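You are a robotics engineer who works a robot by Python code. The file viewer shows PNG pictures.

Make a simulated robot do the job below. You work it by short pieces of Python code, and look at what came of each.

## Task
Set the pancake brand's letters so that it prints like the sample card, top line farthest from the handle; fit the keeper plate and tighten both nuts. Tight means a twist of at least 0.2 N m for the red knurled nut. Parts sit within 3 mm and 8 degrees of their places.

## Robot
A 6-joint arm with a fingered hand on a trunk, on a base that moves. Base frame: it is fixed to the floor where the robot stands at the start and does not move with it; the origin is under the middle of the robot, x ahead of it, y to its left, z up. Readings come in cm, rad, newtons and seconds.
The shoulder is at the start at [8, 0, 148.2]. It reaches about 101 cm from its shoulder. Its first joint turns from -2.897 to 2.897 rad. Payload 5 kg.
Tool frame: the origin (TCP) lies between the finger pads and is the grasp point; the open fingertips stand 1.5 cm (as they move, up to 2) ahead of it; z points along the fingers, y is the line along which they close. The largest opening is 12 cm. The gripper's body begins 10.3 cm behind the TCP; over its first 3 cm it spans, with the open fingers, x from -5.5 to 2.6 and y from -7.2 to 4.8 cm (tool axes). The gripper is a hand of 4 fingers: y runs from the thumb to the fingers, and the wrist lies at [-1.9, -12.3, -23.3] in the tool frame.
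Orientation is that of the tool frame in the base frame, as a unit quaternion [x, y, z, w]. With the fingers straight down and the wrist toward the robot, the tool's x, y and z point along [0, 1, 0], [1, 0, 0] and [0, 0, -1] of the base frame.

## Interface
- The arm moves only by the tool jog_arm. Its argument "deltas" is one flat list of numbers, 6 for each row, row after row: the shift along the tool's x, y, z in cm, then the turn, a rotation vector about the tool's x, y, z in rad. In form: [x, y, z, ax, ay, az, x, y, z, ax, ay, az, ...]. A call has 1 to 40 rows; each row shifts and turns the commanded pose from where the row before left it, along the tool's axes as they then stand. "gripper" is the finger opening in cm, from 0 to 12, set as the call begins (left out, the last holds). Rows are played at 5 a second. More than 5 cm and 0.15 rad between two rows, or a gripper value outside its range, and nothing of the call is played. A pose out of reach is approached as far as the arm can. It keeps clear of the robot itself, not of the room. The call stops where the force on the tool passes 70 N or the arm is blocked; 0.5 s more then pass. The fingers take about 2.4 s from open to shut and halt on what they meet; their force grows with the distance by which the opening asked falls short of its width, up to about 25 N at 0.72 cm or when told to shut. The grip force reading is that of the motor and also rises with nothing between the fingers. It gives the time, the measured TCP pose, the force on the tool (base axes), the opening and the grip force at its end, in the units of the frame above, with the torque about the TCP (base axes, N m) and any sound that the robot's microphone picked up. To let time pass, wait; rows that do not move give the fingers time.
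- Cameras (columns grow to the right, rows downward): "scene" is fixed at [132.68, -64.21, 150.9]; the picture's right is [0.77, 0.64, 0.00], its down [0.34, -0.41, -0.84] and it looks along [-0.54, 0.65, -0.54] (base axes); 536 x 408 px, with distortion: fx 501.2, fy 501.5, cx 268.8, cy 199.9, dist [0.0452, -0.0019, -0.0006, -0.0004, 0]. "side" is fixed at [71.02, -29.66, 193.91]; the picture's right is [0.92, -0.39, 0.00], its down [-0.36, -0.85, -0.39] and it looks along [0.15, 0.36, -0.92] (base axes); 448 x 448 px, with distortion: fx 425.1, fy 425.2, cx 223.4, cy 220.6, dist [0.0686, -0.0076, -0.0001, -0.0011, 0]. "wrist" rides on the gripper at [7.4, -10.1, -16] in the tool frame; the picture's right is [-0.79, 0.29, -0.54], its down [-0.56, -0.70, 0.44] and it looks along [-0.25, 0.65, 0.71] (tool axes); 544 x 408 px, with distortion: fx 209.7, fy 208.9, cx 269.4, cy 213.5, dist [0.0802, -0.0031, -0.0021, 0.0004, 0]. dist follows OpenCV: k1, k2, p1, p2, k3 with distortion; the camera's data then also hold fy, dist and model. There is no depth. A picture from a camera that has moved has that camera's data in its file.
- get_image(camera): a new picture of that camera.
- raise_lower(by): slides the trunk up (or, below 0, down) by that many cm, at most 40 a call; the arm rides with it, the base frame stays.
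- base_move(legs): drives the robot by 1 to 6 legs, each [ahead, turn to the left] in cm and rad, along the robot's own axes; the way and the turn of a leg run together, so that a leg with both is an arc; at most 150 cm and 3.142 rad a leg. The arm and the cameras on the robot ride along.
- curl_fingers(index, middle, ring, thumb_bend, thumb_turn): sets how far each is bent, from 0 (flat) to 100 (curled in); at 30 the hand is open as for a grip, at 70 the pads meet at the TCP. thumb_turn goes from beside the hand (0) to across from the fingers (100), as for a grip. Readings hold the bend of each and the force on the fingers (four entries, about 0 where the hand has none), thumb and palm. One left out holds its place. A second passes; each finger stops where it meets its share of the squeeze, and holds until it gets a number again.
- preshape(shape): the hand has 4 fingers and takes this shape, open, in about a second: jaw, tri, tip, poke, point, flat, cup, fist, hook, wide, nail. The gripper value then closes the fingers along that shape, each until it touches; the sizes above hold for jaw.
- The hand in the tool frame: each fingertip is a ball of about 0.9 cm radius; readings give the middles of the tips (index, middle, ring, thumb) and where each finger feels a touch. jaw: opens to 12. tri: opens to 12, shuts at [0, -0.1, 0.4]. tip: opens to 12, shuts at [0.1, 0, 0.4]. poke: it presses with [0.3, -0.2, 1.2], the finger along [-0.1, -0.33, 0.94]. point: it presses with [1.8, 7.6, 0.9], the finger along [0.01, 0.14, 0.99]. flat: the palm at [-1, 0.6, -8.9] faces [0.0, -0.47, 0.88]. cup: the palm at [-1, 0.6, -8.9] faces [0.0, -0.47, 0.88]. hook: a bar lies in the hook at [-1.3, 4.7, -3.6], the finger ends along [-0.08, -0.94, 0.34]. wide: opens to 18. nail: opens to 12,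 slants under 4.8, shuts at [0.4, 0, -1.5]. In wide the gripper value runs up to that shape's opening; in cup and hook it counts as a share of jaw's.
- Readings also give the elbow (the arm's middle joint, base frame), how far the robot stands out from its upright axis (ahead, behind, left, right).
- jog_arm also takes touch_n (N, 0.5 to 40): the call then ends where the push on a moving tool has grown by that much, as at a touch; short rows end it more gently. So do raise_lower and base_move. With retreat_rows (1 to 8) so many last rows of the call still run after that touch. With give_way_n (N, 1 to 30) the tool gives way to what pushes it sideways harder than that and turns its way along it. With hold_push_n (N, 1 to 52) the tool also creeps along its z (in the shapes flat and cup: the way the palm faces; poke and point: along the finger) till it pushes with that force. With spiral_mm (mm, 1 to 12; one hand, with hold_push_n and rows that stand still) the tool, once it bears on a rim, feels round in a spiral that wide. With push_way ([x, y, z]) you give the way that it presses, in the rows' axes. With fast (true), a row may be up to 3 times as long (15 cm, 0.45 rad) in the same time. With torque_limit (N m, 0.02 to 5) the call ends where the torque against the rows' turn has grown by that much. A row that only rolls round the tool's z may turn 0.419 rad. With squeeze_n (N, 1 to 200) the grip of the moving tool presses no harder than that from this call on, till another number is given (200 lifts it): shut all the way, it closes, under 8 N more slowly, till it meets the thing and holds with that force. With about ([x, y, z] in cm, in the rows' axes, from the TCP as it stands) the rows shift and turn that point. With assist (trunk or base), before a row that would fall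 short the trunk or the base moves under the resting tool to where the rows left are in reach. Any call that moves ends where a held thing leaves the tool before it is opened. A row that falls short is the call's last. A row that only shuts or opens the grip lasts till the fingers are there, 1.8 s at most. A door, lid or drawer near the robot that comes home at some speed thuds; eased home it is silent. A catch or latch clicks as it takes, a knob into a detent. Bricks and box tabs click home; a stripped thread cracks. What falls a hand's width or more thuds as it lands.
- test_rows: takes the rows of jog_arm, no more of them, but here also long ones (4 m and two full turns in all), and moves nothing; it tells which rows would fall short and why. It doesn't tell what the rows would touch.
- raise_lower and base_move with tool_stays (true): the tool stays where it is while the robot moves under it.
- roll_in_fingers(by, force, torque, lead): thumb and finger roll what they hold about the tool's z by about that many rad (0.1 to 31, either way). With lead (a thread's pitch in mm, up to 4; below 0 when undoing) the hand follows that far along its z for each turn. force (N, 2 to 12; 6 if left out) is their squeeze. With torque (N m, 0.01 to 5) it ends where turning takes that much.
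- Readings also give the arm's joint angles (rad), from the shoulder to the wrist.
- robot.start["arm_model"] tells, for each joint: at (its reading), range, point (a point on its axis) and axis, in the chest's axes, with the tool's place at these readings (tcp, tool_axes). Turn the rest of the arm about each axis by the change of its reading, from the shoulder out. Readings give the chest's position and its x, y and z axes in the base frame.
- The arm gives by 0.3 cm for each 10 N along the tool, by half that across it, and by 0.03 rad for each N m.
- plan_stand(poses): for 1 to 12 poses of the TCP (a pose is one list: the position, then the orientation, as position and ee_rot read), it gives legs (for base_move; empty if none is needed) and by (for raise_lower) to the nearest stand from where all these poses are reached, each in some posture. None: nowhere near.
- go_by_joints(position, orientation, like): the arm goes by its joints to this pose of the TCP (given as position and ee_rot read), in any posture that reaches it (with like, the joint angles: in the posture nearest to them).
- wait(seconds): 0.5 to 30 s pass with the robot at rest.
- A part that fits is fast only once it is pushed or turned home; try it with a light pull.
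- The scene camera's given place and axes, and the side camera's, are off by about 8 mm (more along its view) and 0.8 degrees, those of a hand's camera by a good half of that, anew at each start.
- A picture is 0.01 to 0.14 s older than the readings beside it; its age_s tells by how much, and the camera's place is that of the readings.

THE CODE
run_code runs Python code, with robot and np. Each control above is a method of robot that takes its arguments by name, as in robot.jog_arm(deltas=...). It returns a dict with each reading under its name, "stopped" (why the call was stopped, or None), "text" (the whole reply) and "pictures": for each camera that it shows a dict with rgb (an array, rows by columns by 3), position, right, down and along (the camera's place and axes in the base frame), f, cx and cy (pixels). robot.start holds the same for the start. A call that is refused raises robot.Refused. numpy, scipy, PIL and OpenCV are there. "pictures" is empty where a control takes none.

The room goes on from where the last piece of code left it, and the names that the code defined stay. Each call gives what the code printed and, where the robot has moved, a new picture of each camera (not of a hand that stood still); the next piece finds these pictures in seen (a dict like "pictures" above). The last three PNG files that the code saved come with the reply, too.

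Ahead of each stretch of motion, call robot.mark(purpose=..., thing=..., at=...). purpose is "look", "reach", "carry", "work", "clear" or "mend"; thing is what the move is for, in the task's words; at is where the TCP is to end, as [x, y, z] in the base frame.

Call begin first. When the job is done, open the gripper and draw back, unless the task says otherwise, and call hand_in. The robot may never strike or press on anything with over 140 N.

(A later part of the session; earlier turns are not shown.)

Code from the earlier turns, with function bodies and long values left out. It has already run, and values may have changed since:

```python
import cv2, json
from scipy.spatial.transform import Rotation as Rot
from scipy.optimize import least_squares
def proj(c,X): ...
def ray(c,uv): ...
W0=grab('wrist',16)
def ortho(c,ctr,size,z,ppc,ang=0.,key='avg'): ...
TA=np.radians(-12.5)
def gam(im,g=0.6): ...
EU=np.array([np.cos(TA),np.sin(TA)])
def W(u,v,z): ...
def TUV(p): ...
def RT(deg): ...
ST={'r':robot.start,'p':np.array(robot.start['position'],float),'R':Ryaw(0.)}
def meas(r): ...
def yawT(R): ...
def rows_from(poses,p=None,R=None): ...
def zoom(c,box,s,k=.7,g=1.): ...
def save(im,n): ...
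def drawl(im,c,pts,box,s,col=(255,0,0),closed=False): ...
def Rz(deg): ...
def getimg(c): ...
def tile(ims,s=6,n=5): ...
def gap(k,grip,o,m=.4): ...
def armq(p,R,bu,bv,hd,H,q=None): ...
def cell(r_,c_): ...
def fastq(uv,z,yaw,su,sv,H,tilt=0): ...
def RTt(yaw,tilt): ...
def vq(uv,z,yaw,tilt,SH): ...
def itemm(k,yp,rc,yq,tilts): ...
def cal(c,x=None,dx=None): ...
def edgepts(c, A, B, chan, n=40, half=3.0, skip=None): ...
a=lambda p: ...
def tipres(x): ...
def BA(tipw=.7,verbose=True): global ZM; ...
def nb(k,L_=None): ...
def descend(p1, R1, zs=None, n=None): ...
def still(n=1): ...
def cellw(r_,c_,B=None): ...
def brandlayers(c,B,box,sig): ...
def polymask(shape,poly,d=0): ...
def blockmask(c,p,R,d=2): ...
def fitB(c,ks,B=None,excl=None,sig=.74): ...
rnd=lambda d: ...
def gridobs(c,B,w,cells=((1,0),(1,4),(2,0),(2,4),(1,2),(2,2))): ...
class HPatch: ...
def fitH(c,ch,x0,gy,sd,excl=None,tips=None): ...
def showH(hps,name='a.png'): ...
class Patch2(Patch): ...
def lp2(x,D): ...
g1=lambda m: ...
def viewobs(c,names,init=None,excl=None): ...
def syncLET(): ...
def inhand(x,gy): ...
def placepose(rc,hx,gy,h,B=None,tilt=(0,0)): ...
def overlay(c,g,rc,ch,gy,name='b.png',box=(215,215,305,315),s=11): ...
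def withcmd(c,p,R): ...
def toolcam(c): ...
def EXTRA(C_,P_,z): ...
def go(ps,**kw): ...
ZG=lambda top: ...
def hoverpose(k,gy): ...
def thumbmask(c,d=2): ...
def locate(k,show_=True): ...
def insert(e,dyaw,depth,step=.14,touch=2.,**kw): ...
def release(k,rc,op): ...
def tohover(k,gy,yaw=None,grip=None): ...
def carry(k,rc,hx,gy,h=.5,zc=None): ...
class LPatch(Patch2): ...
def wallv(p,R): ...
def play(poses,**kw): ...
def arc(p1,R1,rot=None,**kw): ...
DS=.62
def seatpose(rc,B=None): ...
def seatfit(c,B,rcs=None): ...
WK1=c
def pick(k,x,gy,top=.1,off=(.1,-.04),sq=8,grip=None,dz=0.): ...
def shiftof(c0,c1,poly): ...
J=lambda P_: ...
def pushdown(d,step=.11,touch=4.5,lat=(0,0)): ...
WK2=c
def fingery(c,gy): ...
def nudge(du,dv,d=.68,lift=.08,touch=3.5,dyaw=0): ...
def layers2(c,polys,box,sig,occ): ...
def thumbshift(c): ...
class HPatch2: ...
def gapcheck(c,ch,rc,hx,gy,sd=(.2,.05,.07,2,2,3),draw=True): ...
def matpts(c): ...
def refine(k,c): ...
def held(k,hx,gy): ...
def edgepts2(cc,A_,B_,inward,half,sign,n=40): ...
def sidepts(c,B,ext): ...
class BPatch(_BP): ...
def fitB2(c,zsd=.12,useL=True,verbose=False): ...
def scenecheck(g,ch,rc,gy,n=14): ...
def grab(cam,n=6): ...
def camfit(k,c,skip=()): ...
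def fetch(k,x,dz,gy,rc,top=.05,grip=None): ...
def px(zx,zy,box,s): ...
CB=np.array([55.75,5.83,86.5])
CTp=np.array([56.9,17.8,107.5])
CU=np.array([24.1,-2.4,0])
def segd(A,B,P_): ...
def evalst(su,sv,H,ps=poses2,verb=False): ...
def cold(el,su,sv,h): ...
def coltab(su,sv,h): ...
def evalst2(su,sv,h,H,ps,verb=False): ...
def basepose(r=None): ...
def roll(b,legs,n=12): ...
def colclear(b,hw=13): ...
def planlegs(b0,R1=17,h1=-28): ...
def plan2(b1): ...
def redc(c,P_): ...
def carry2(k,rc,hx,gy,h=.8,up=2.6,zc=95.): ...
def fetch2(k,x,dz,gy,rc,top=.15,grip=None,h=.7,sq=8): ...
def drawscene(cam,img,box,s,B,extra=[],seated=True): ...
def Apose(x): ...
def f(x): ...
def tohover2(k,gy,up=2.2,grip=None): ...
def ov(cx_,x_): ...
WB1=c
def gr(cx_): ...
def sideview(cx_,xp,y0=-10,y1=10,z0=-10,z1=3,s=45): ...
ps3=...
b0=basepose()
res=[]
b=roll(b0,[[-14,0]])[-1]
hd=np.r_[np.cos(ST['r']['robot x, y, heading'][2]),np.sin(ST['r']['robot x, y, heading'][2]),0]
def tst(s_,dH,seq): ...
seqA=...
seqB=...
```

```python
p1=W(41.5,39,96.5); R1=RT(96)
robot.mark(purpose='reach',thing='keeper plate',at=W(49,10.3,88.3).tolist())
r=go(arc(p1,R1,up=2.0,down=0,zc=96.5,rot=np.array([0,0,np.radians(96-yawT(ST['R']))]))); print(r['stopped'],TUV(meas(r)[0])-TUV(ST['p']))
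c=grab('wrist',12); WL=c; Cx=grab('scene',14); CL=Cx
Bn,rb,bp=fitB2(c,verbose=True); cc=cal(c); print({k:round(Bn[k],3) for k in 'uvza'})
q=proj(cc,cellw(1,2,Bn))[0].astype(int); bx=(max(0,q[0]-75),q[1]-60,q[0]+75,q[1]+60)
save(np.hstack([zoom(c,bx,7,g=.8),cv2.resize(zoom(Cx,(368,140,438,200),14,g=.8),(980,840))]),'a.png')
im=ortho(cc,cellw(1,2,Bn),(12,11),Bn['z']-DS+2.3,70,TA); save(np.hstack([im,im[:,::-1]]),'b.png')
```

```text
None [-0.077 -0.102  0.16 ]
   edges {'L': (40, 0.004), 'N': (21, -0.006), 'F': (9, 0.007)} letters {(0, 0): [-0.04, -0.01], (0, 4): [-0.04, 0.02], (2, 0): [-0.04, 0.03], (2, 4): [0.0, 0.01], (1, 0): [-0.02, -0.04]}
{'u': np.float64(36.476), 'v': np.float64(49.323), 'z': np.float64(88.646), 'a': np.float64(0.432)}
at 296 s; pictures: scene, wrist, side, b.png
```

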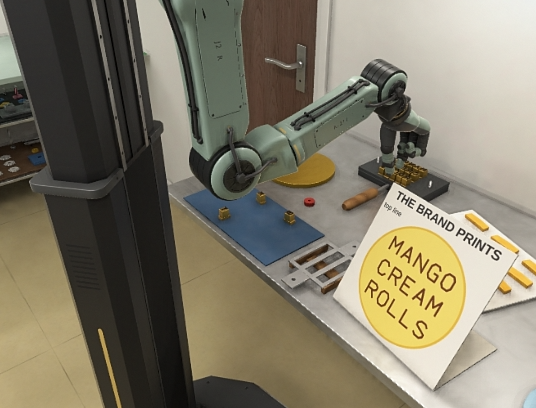

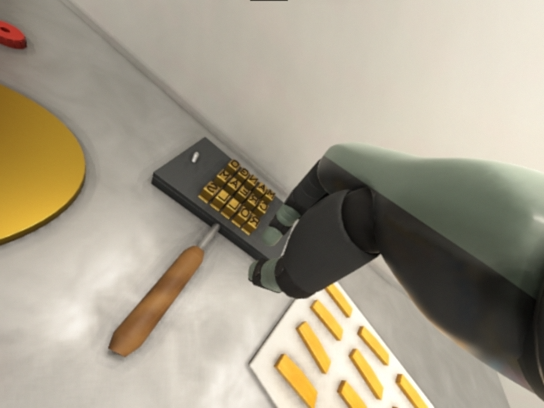

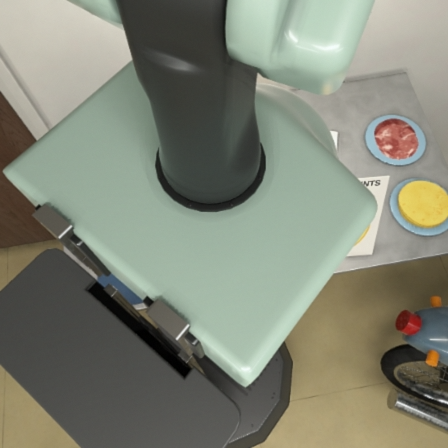

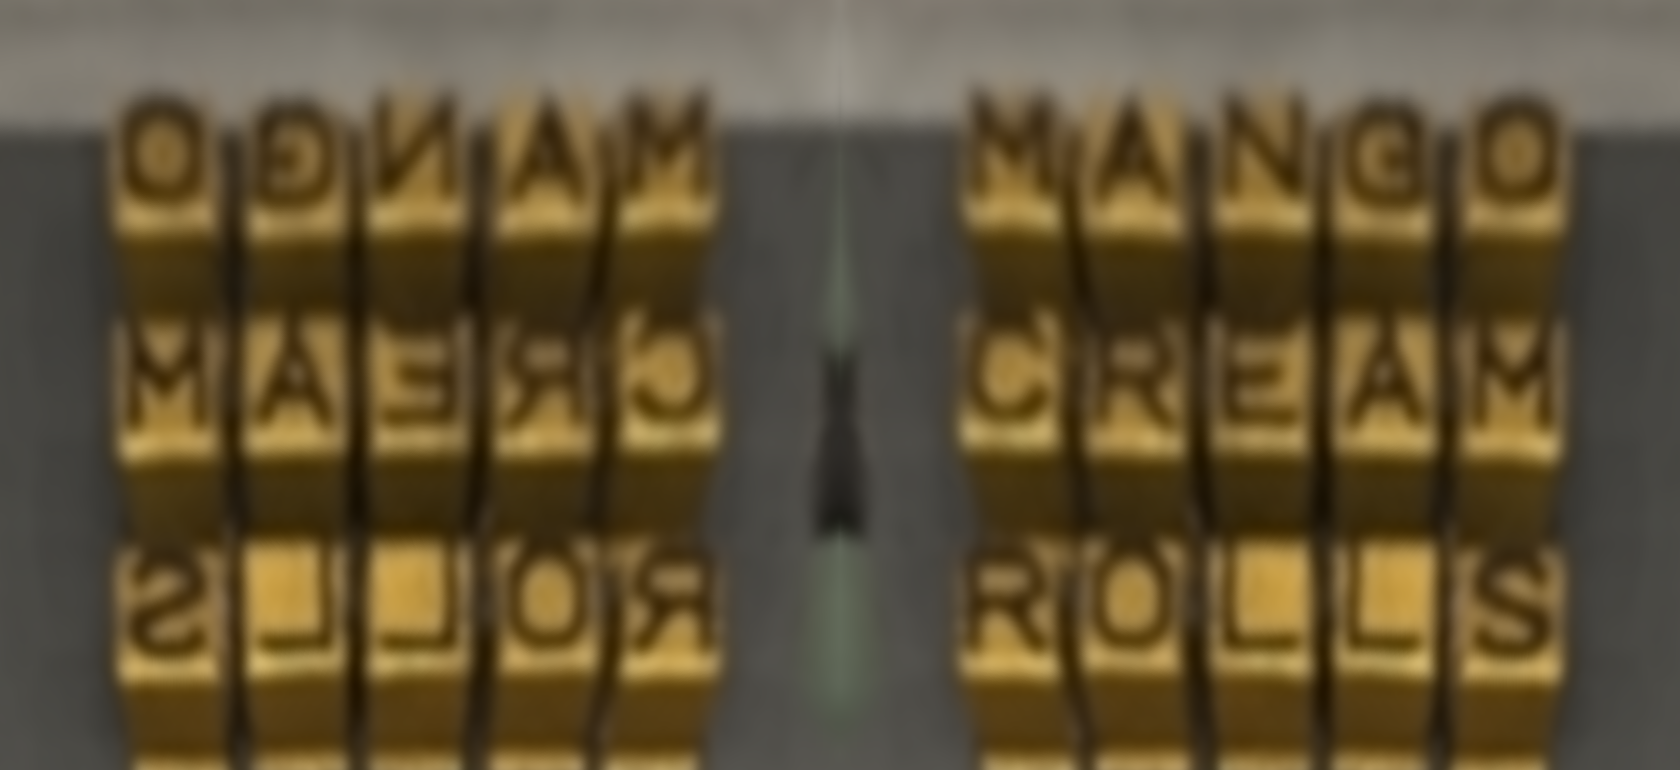

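```python
robot.mark(purpose='reach',thing='keeper plate',at=W(49,10.3,88.3).tolist())
pb=meas(ST['r'])[0]
r=robot.base_move(legs=[[-12.5,0.]],tool_stays=True); ST['r']=r; ST['p'],ST['R']=meas(r); print(r['stopped'],r.get('cut short'),basepose(),TUV(ST['p']),yawT(ST['R']),r['time_s'])
def boxpts(lo,hi,n=7): 
    g_=[np.linspace(a_,b_,n) for a_,b_ in zip(lo,hi)]; return np.array(np.meshgrid(*g_)).reshape(3,-1).T
HP=np.vstack([boxpts((-6,-7.2,-15.5),(2.9,4.8,-9)),boxpts((-4.8,-1.5,-9),(1,6.2,-2.8)),boxpts((-1.2,-8.6,-9),(1.3,8.6,1.4)),boxpts((-7,-13,-20),(3,-2,-14)),boxpts((-8,-19,-30),(4.5,-6,-19)),boxpts((5,-13,-19),(10,-8,-14))])
cardE=np.array([W(*(CB+(CTp-CB)*a_+CU*b_)) for a_ in np.linspace(0,1,50) for b_ in np.linspace(0,.5,26)])
from scipy.spatial import cKDTree
KD=cKDTree(cardE)
def cardclear(ps,P_=HP): return np.array([KD.query(p+P_@R.T)[0].min() for p,R in ps]).round(1)
ps=arc(W(48.7,10.5,92.6),RT(113.5),up=0,down=0,zc=96.5,rot=np.array([0,0,np.radians(113.5-yawT(ST['R']))]))
print(len(ps),cardclear(ps),cardclear([(W(49,10.3,z),RT(y_)) for z in(92,90,88.2) for y_ in(111,114)]))
print(robot.test_rows(deltas=rows_from(ps+[(W(49,10.3,88),RT(113))]))['text'])
```

```text
None None [ 24.654 -21.114  40.46 ] [41.425 38.888 96.57 ] 95.84785942641913 298.7
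12 [9.9 9.2 7.4 4.9 4.1 3.4 2.9 3.1 3.1 2.8 2.6 2.5] [2.2 2.2 2.  1.8 1.4 1.4]
every row is in reach
fingertips at the last pose, as now bent (base frame): [[91.9, 3.6, 87.5], [93.4, 1.6, 93.6], [95.7, 1.5, 94.6], [92.7, -0.2, 87.6]]
at 299 s; pictures: scene, wrist, side
```

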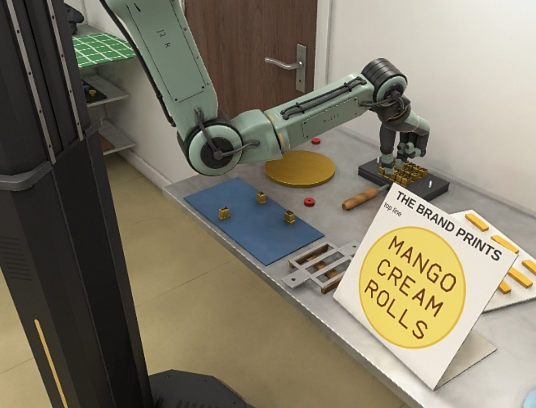

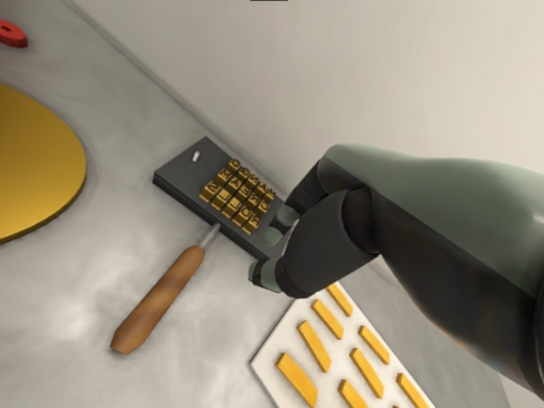

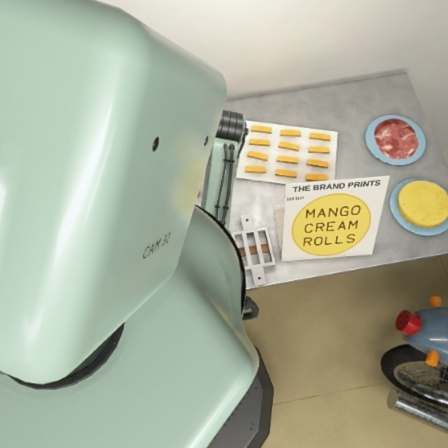

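```python
ps=arc(W(48.5,10.4,92.8),RT(113.5),up=0,down=0,zc=96.5,vmax=3.8,rot=np.array([0,0,np.radians(113.5-yawT(ST['R']))]))
p0=ST['p']; Dd=np.linalg.norm((ps[-1][0]-p0)[:2])
ps=[(p-np.r_[EU,0][:3]*1.8*np.sin(np.pi*(np.linalg.norm((p-p0)[:2])/Dd)**1.3) if len(EU)==2 else p-EU*1.8*np.sin(np.pi*(np.linalg.norm((p-p0)[:2])/Dd)**1.3),R) for p,R in ps]
print(cardclear(ps))
r=go(ps,gripper=12); print(r['stopped'],r['opening'],r['bend'],r['fingertips'],r['ft_force'],TUV(meas(r)[0])-TUV(ST['p']))
c=grab('wrist',8); WK4=c; Cx=grab('scene',8)
im=ortho(cal(c),W(49,10.2,88.25),(16,22),88.25,42,TA); im=np.ascontiguousarray(gam(im,1.4))
for i in range(-8,8): x_=int((8+i)*42); cv2.line(im,(x_,0),(x_,12),(255,0,0),1); cv2.putText(im,str(49+i),(x_-10,26),0,.4,(255,0,0),1)
for j in range(0,21): y_=int((11+10.2-j)*42); cv2.line(im,(0,y_),(12,y_),(255,0,0),1); cv2.putText(im,str(j),(14,y_+4),0,.4,(255,0,0),1)
save(np.hstack([im,cv2.resize(zoom(Cx,(270,140,424,310),6,g=.8),(837,im.shape[0]))]),'a.png')
```

```text
[9.9 9.3 7.6 5.8 5.4 5.4 4.7 4.2 3.8 3.2 2.8 2.7]
None 11.2 [30.0, 93.0, 95.0, 34.0, 97.0] [[0.12, 6.72, 0.37], [-1.08, -0.39, -5.63], [-3.28, -0.88, -6.53], [0.05, -6.99, 0.26]] [0.8, 0.2, -0.2] [ 0.036 -0.029  0.06 ]
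at 310 s; pictures: scene, wrist, side, a.png
```

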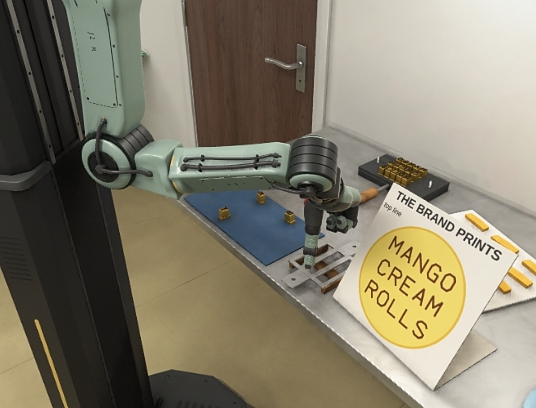

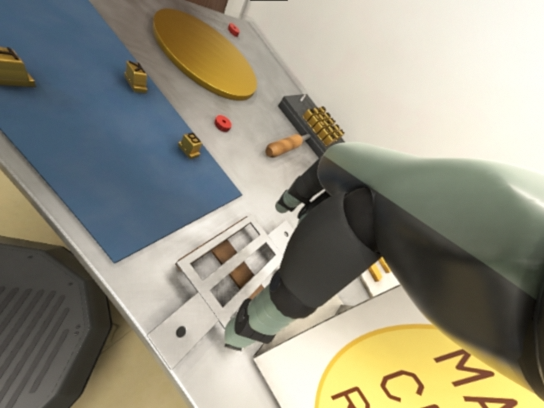

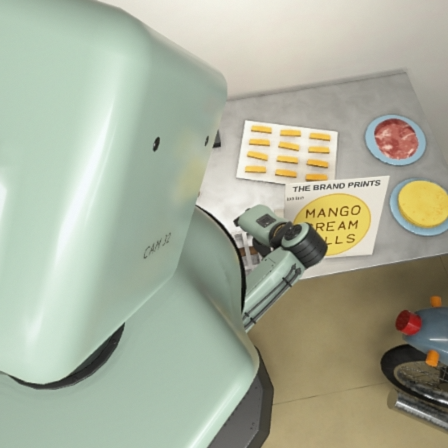

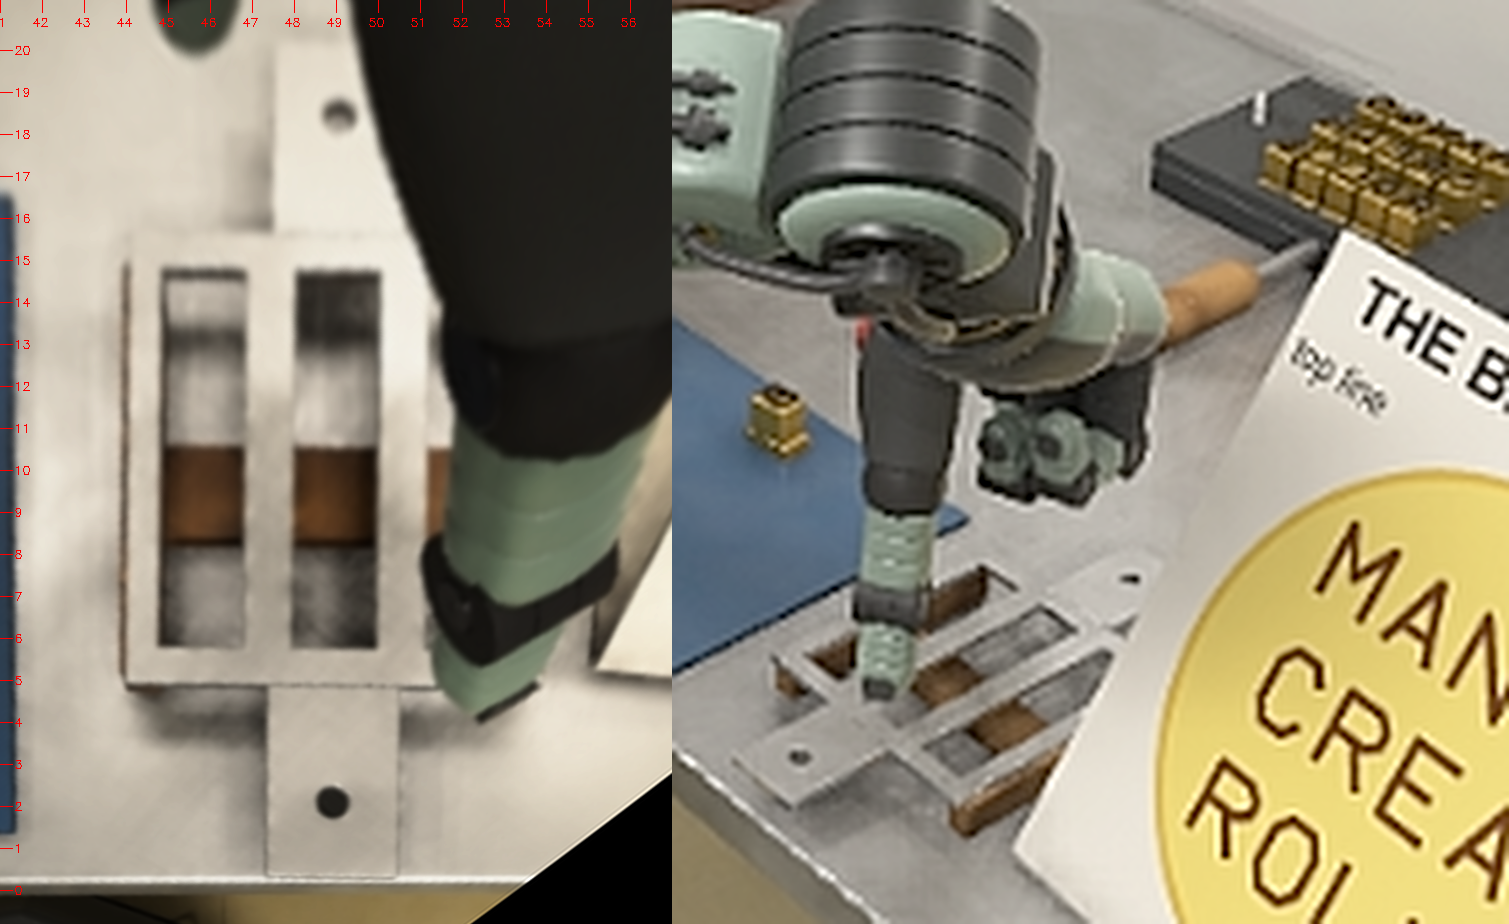

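```python
r=robot.curl_fingers(index=25,thumb_bend=27); ST['r']=r; print(r['stopped'],r['bend'],r['fingertips'],r['finger forces'],r.get('opening'),r.get('shape'))
KDm=dict(a=4.95,b=5.35,sw=1.03,sl=4.47,tw=1.57,te=9.9,hp=8.15,pv=3.2)
def kedges(K):
    # local x = long axis, y = short axis; (A,B,outward normal from the metal)
    E=[]
    for s_ in(1,-1):
        E.append(((-K['b']+.3,s_*K['a']),(K['b']-.3,s_*K['a']),(0,s_)))
        E.append(((s_*K['te'],-K['tw']+.3),(s_*K['te'],K['tw']-.3),(s_,0)))
        for t_ in(1,-1):
            E.append(((s_*K['b'],t_*(K['tw']+.3)),(s_*K['b'],t_*(K['a']-.3)),(s_,0)))
            E.append(((s_*(K['b']+.4),t_*K['tw']),(s_*(K['te']-.3),t_*K['tw']),(0,t_)))
        for j in(-1,0,1):
            E.append(((-K['sl']+.3,j*K['pv']+s_*K['sw']),(K['sl']-.3,j*K['pv']+s_*K['sw']),(0,-s_)))
            E.append(((s_*K['sl'],j*K['pv']-K['sw']+.3),(s_*K['sl'],j*K['pv']+K['sw']-.3),(-s_,0)))
    return E
from scipy.ndimage import map_coordinates
def kobs(c,cam,p,R,K,mask=None,rng=3.,thr=12,step=.35):
    im=getimg(c).astype(np.float32); out=[]; ts=np.arange(-rng-2,rng+2.01,.25)
    for ie,(A,B_,n) in enumerate(kedges(K)):
        A,B_,n=np.r_[A,0.],np.r_[B_,0.],np.r_[n,0.]; m=max(2,int(np.linalg.norm(B_-A)/step))
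        for t in np.linspace(0,1,m):
            X=A+(B_-A)*t; d_=(B_-A)/np.linalg.norm(B_-A); q,qd,qn=proj(cam,p+np.array([X,X+d_*.1,X+n*.1])@R.T); td=(qd-q)/np.linalg.norm(qd-q); nn=np.array([-td[1],td[0]]); nn*=np.sign(nn@(qn-q))
            P_=q+ts[:,None]*nn
            if P_.min()<2 or P_[:,0].max()>im.shape[1]-3 or P_[:,1].max()>im.shape[0]-3: continue
            if mask is not None and mask[P_[:,1].round().astype(int),P_[:,0].round().astype(int)].any(): continue
            pr=np.mean([np.stack([map_coordinates(im[...,k],[(P_+o*td)[:,1],(P_+o*td)[:,0]],order=3,prefilter=False) for k in range(3)],1) for o in(-1,0,1)],0).mean(1)
            gr_=-np.gradient(pr,.25); idx=[i for i in range(8,len(ts)-8) if gr_[i]>=gr_[i-1] and gr_[i]>gr_[i+1] and gr_[i]>max(thr*.5,.4*gr_[8:-8].max())]
            if not idx: continue
            i=idx[0]; dd=.5*(gr_[i-1]-gr_[i+1])/(gr_[i-1]-2*gr_[i]+gr_[i+1]); out.append((ie,q+(ts[i]+dd*.25)*nn,gr_[i]))
    return out
def kres(obs,cam,p,R,K):
    E=kedges(K); uv=np.array([o[1] for o in obs]); d=ray(cam,uv)@R; o_=R.T@(cam['position']-p); X=o_-d*(o_[2]/d[:,2:3])
    return np.array([(X[i,:2]-E[o[0]][0])@E[o[0]][2] for i,o in enumerate(obs)])
def kdraw(im,cam,p,R,K,box,s,col=(255,0,0)):
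    for A,B_,n in kedges(K): drawl(im,cam,p+np.array([[*A,0],[*B_,0]])@R.T,np.array(box[:2]),s,col,False)
    th=np.linspace(0,2*np.pi,20)
    for s_ in(1,-1): drawl(im,cam,p+np.c_[s_*K['hp']+.39*np.cos(th),.39*np.sin(th),0*th]@R.T,np.array(box[:2]),s,col,True)
    return im
def handmask(c):
    im=getimg(c); lum=im.mean(2); gre=(im[...,1]-im[...,0]>3)&(im[...,1]-im[...,2]>6); dark=(lum<75)&(np.abs(im[...,0]-im[...,2])<22)
    m=cv2.morphologyEx((gre|dark).astype(np.uint8),cv2.MORPH_OPEN,np.ones((7,7),np.uint8)); n,lab=cv2.connectedComponents(cv2.dilate(m,np.ones((5,5),np.uint8))); return lab==lab[260,450]
Rk=lambda a_:Rz(a_+90)
c=grab('wrist',8); WK5=c
views=[('WK1',WK1,W(49.3,10.4,88.25)),('WK2',WK2,W(49.0,10.4,88.25)),('WK4',WK4,W(49.0,10.27,88.25)),('WK5',WK5,W(49.0,10.27,88.25))]
OB=[kobs(c_,cal(c_),p_,Rk(89.5),KDm,handmask(c_)) for n,c_,p_ in views]; print([len(o) for o in OB])
ks=['a','b','sw','sl','tw','te']
def f(x,parts=False):
    K={**KDm,**dict(zip(ks,x[:6]))}; out=[]
    for i,(n,c_,p_) in enumerate(views):
        y=x[6+4*i:10+4*i]; out.append(kres(OB[i],cal(c_),W(y[0],y[1],y[2]),Rk(y[3]),K))
    return out if parts else np.concatenate(out)
x0=np.r_[[KDm[k] for k in ks],np.concatenate([np.r_[TUV(p_),89.5] for n,c_,p_ in views])]
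s=least_squares(f,x0,loss='soft_l1',f_scale=.03); print(dict(zip(ks,s.x[:6].round(3)))); print(s.x[6:].reshape(-1,4),[np.median(np.abs(o)).round(3) for o in f(s.x,True)])
K1={**KDm,**dict(zip(ks,s.x[:6]))}; y=s.x[-4:]; bx=(135,200,315,380); im=kdraw(zoom(c,bx,5,g=1.2).copy(),cal(c),W(*y[:3]),Rk(y[3]),K1,bx,5)
for o in OB[-1]: cv2.circle(im,tuple(((o[1]-bx[:2]+.5)*5).astype(int)),2,(0,0,255),-1)
save(im,'a.png')
```

```text
None [26.0, 93.0, 95.0, 26.0, 97.0] [[0.77, 7.31, 0.2], [-1.08, -0.39, -5.63], [-3.28, -0.88, -6.53], [-0.08, -7.28, 0.16]] [0.1, 0.1, 0.0, 0.0, 0.0, 0.0] 13.22 fingers
[230, 269, 184, 184]
{'a': np.float64(4.974), 'b': np.float64(5.399), 'sw': np.float64(1.024), 'sl': np.float64(4.54), 'tw': np.float64(1.557), 'te': np.float64(9.982)}
[[49.319 10.322 88.102 89.649]
 [49.342 10.256 87.838 89.645]
 [49.025 10.347 88.097 89.336]
 [49.027 10.342 88.095 89.343]] [np.float64(0.013), np.float64(0.029), np.float64(0.014), np.float64(0.014)]
at 313 s; pictures: scene, wrist, side, a.png
```

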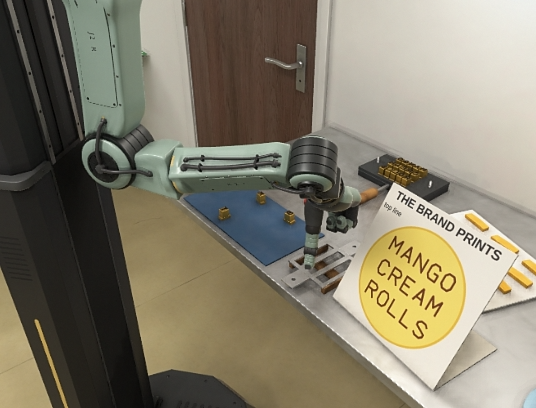

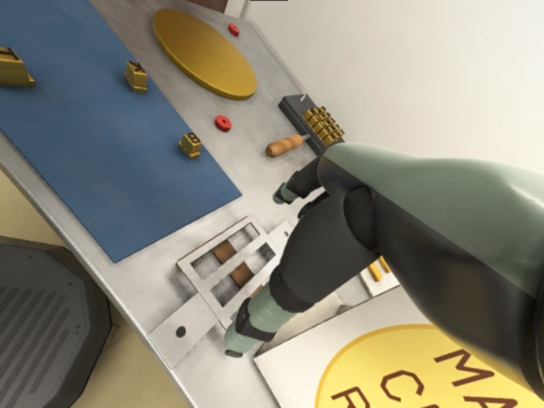

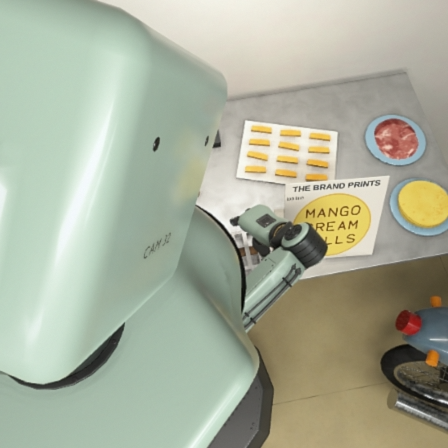

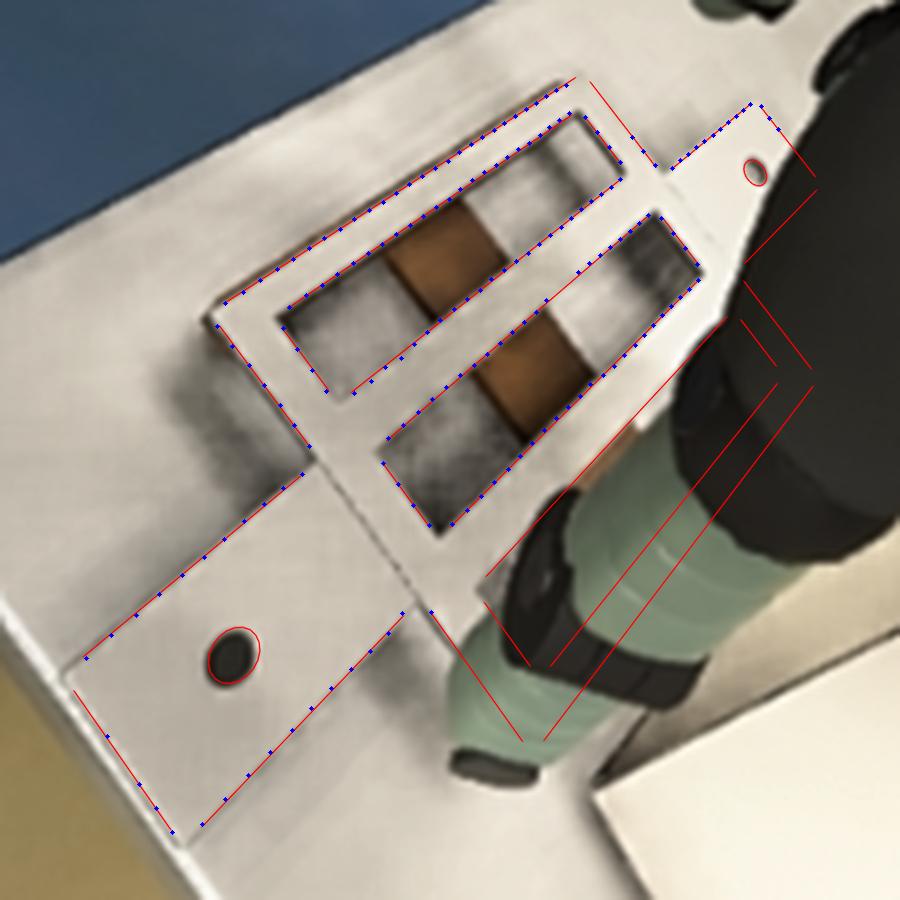

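```python
K1['hp']=8.22; KDm=dict(K1); KC=W(49.02,10.33,88.12)
R1=RT(110.6); tgt=KC-R1@[.2,-.02,0]
def cornerclear(p,R,tips):
    out=[]
    for t in tips:
        l=Rk(89.34).T@(p+R@np.array(t)-KC); out.append((round(abs(l[0])-KDm['b']-.88,2),round(abs(l[1])-KDm['tw']-.88,2),round(l[2],2)))
    return out
print(cornerclear(tgt,R1,[r['fingertips'][0],r['fingertips'][3]]),cornerclear(tgt,R1,[(.12,6.72,.37),(.05,-6.99,.26)]),cardclear([(tgt,R1)]))
robot.mark(purpose='reach',thing='keeper plate',at=tgt.tolist())
r=go(descend(tgt,R1,n=6),touch_n=3.5); print(r['stopped'],r['finger forces'],r.get('touch'),r['ft_force'],r['fingertips'],TUV(meas(r)[0])-TUV(ST['p']),r['time_s'])
c=grab('wrist',8); WK6=c; Cx=grab('scene',8)
def kfit(c,p,R,free=(0,1,2,5),mask=None,sd=None,it=3,K=None,rng=(4,2.5,2)):
    K=K or KDm; cam=cal(c); mask=handmask(c) if mask is None else mask; p0,R0=p.copy(),R.copy(); x=np.zeros(6); sd=np.array(sd or [9]*3+[90]*3,float); fr=list(free)
    pose=lambda x:(p0+R0@x[:3],R0@Rot.from_rotvec(np.radians(x[3:])).as_matrix())
    for i in range(it):
        ob=kobs(c,cam,*pose(x),K,mask,rng=rng[min(i,len(rng)-1)])
        def f(y):
            z=x.copy(); z[fr]=y; return np.r_[kres(ob,cam,*pose(z),K),(z/sd*.06)[fr]]
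        s=least_squares(f,x[fr],loss='soft_l1',f_scale=.025); x[fr]=s.x
    return (*pose(x),ob,np.median(np.abs(s.fun[:len(ob)])))
pk,Rk_,ob,md=kfit(c,KC,Rk(89.34)); print('keeper',TUV(pk),yawT(Rk_@Rot.from_euler('z',-np.pi/2).as_matrix()),len(ob),md,'in tool',ST['R'].T@(pk-ST['p']))
bx=(120,180,320,380); im=kdraw(zoom(c,bx,4.5,g=1.2).copy(),cal(c),pk,Rk_,KDm,bx,4.5)
save(np.hstack([im,zoom(Cx,(275,180,385,290),8.19,g=.8)[:900]]),'a.png')
```

```text
[(np.float64(0.35), np.float64(0.75), np.float64(-0.2)), (np.float64(0.39), np.float64(0.46), np.float64(-0.16))] [(np.float64(0.03), np.float64(-0.07), np.float64(-0.37)), (np.float64(0.16), np.float64(0.23), np.float64(-0.26))] [1.2]
stopped in row 6: the force on the tool changed by as much as was asked; the commanded pose now lies on the row's line, as far along as the tool got [1.8, 0.0, 0.1, 0.0, 0.0, 0.0] [[0.91, 5.98, 1.38], None, None, None] [0.2, 0.4, 1.8] [[0.7, 6.19, 0.59], [-1.08, -0.39, -5.63], [-3.28, -0.88, -6.53], [0.03, -7.19, 0.05]] [0. 0. 0.] 315.0
keeper [49.    10.373 88.172] 89.46340134053972 168 0.009470381631307756 in tool [ 0.259 -0.141  1.097]
at 315 s; pictures: scene, wrist, side, a.png
```

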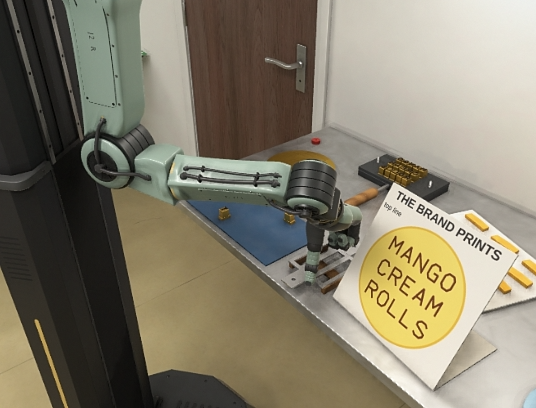

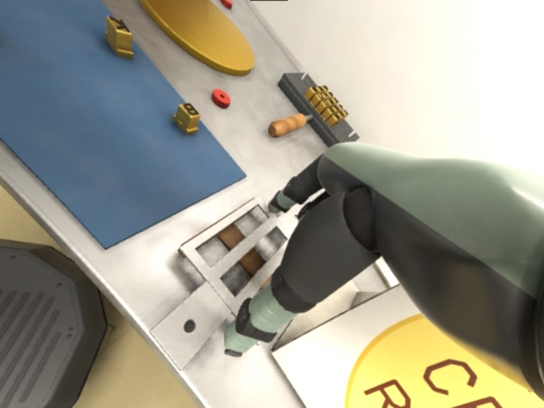

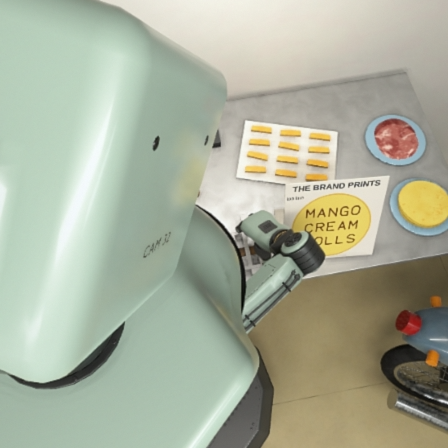

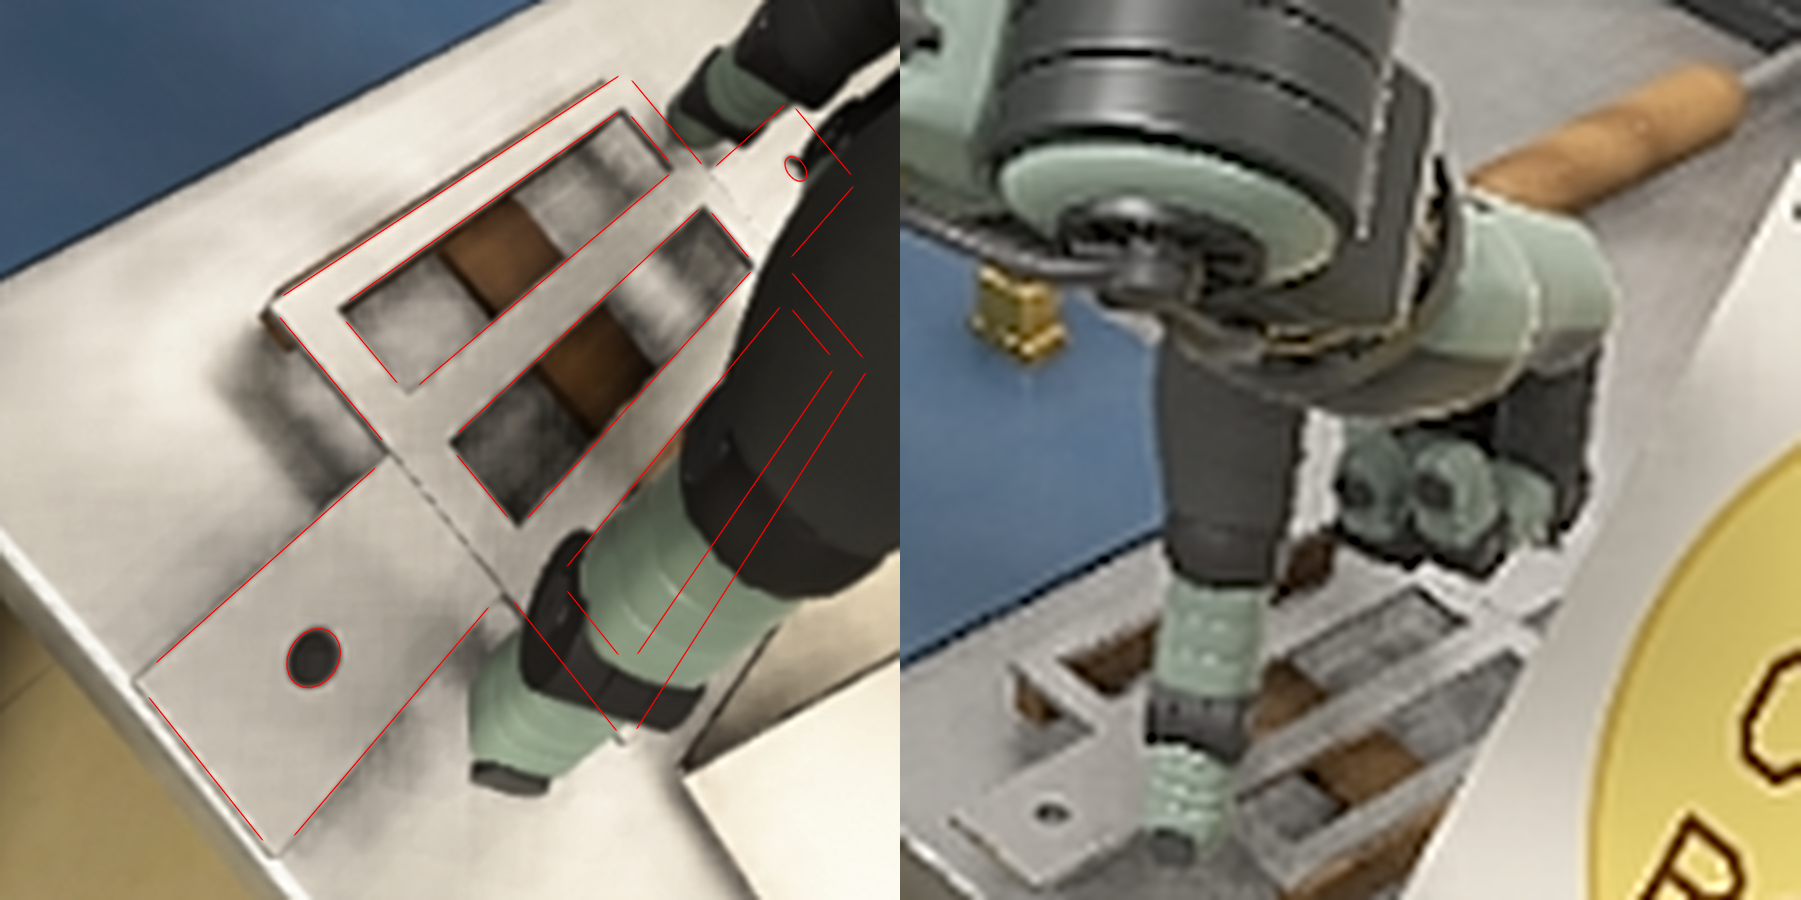

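```python
print(ST['r']['text'])
bx=(255,165,325,235)
save(np.hstack([zoom(cx_,bx,8,g=.8) for cx_ in (WK4,WK5,WK6)]),'a.png')
```

```text
time_s: 315.0
position: [92.52, 1.99, 89.27]
ee_rot: [-0.073, 0.997, 0.004, 0.0]
ft_force: [0.2, 0.4, 1.8]
moment: [0.06, 0.01, -0.03]
opening: 12.0
grasp_force: 0.9
shape: fingers
bend: [33.0, 93.0, 95.0, 28.0, 99.0]
finger forces: [1.8, 0.0, 0.1, 0.0, 0.0, 0.0]
fingertips: [[0.7, 6.19, 0.59], [-1.08, -0.39, -5.63], [-3.28, -0.88, -6.53], [0.03, -7.19, 0.05]]
touch: [[0.91, 5.98, 1.38], -, -, -]
joint angles: [0.148, -0.222, 0.0, 1.904, 0.639, -1.543, -1.349]
elbow: [63.91, -21.52, 112.57]
joints allow a turn about the tool's z of: [0.175, -0.873]
trunk travel left (down, up): [-81.0, 3.0]
robot x, y, heading: [61.72, -23.64, 0.488]
stands out: [45.7, 29.6, 33.8, 33.8]
chest position: [61.87, -23.66, 153.04]
chest axes: [[0.8832, 0.4691, 0.0001], [-0.4691, 0.8832, -0.0001], [-0.0001, 0.0, 1.0]]
stops so far: 1, the hardest at 92 N
stopped in row 6: the force on the tool changed by as much as was asked; the commanded pose now lies on the row's line, as far along as the tool got
at 315 s; pictures: a.png
```

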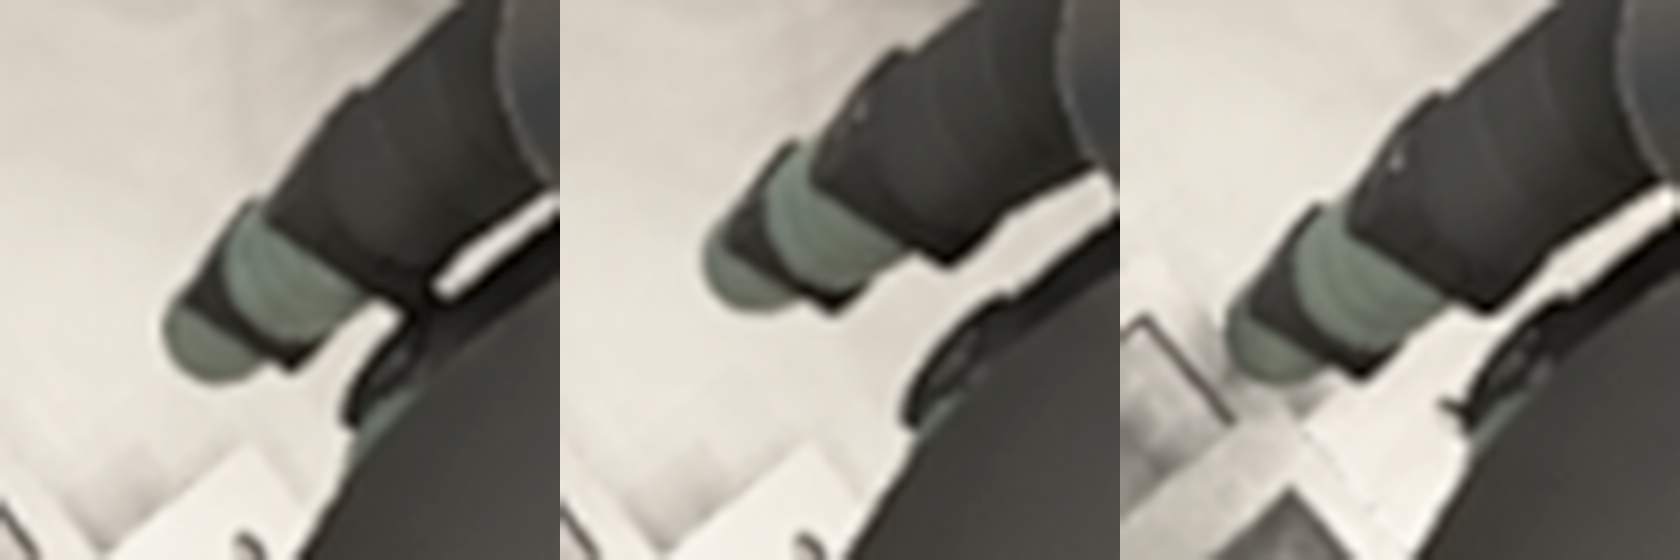

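```python
r=robot.curl_fingers(index=25,thumb_bend=27); ST['r']=r; print(r['stopped'],r['bend'],r['fingertips'],r['finger forces'],r.get('opening'),r.get('shape'),r['time_s'])
r=play([(ST['p']-[0,0,.2],ST['R'])]); print(r['stopped'],r['bend'],r['fingertips'],r['finger forces'],r.get('opening'),r.get('shape'),r['time_s'],r['ft_force'])
```

```text
None [28.0, 93.0, 95.0, 25.0, 98.0] [[0.9, 7.4, 0.23], [-1.08, -0.39, -5.63], [-3.28, -0.88, -6.53], [-0.05, -7.27, 0.13]] [0.1, 0.0, 0.0, 0.1, 0.1, 0.1] 13.13 fingers 316.3
None [28.0, 93.0, 95.0, 25.0, 97.0] [[0.85, 7.29, 0.23], [-1.08, -0.39, -5.63], [-3.28, -0.88, -6.53], [-0.05, -7.27, 0.13]] [0.1, 0.0, 0.0, 0.0, 0.1, 0.0] 13.12 fingers 317.0 [0.3, 0.3, 0.1]
at 317 s; pictures: scene, wrist, side
```

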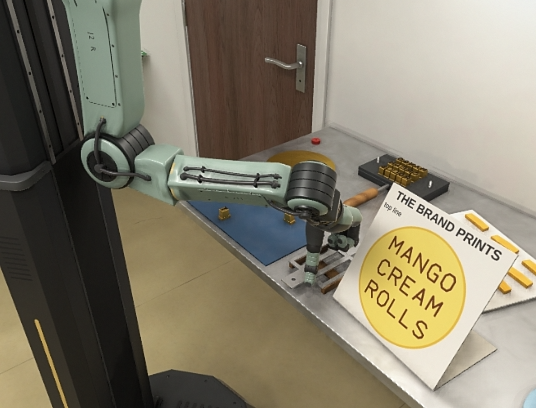

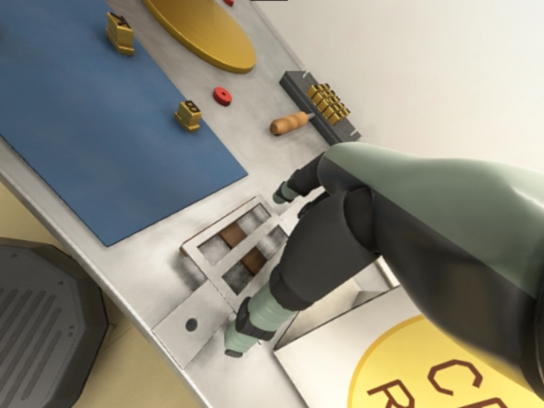

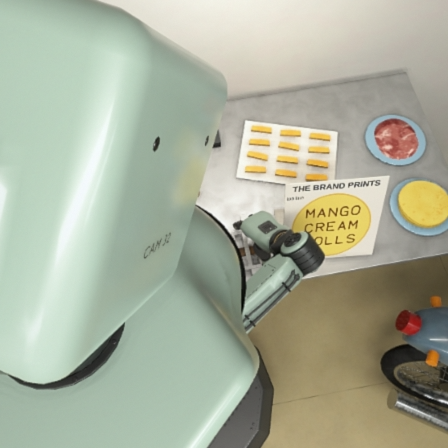

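```python
c=grab('wrist',8); pk,Rk_,ob,md=kfit(c,pk,Rk_); ak=yawT(Rk_@Rot.from_euler('z',-np.pi/2).as_matrix()); print('keeper',TUV(pk),ak,len(ob),md,'in tool',ST['R'].T@(pk-ST['p']),yawT(ST['R']),ST['R'][2].round(4),c['cmd'][1][2].round(4))
KC=pk.copy(); R1=RT(ak+21.1); tgt=KC-R1@[.18,-.03,.03]
print(TUV(tgt),TUV(ST['p']))
p0,R0=ST['p'].copy(),ST['R'].copy()
r=play([(np.r_[tgt[:2],p0[2]+(tgt[2]-p0[2])*t],R1) for t in(.3,.6,.85,1)]); print(r['stopped'],r['finger forces'],r.get('touch'),r['ft_force'],r['fingertips'],TUV(meas(r)[0])-TUV(ST['p']),r['time_s'])
c=grab('wrist',8); WK7=c; Cx=grab('scene',8)
pk,Rk_,ob,md=kfit(c,pk,Rk_); ak=yawT(Rk_@Rot.from_euler('z',-np.pi/2).as_matrix()); print('keeper',TUV(pk),ak,len(ob),md,'in tool',ST['R'].T@(pk-ST['p']))
bx=(120,180,320,380); im=kdraw(zoom(c,bx,4.5,g=1.2).copy(),cal(c),pk,Rk_,KDm,bx,4.5)
save(np.hstack([im,zoom(Cx,(275,190,385,300),8.19,g=.8)[:900]]),'a.png')
```

```text
keeper [49.004 10.44  88.259] 89.4216180176057 173 0.009015860568826639 in tool [ 0.232 -0.077  0.81 ] 110.87554264494764 [-0.001  0.008 -1.   ] [-0.001  0.005 -1.   ]
[49.162 10.531 88.289] [49.194 10.589 89.07 ]
None [0.0, 0.1, 0.0, 0.0, 0.0, 0.0] None [0.6, 0.2, 0.4] [[0.95, 7.47, 0.05], [-1.08, -0.39, -5.63], [-3.28, -0.88, -6.53], [-0.05, -7.27, 0.13]] [-0.012 -0.065  0.031] 318.3
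keeper [49.001 10.472 88.217] 89.52880262324197 163 0.009197364205901115 in tool [0.172 0.001 0.073]
at 318 s; pictures: scene, wrist, side, a.png
```

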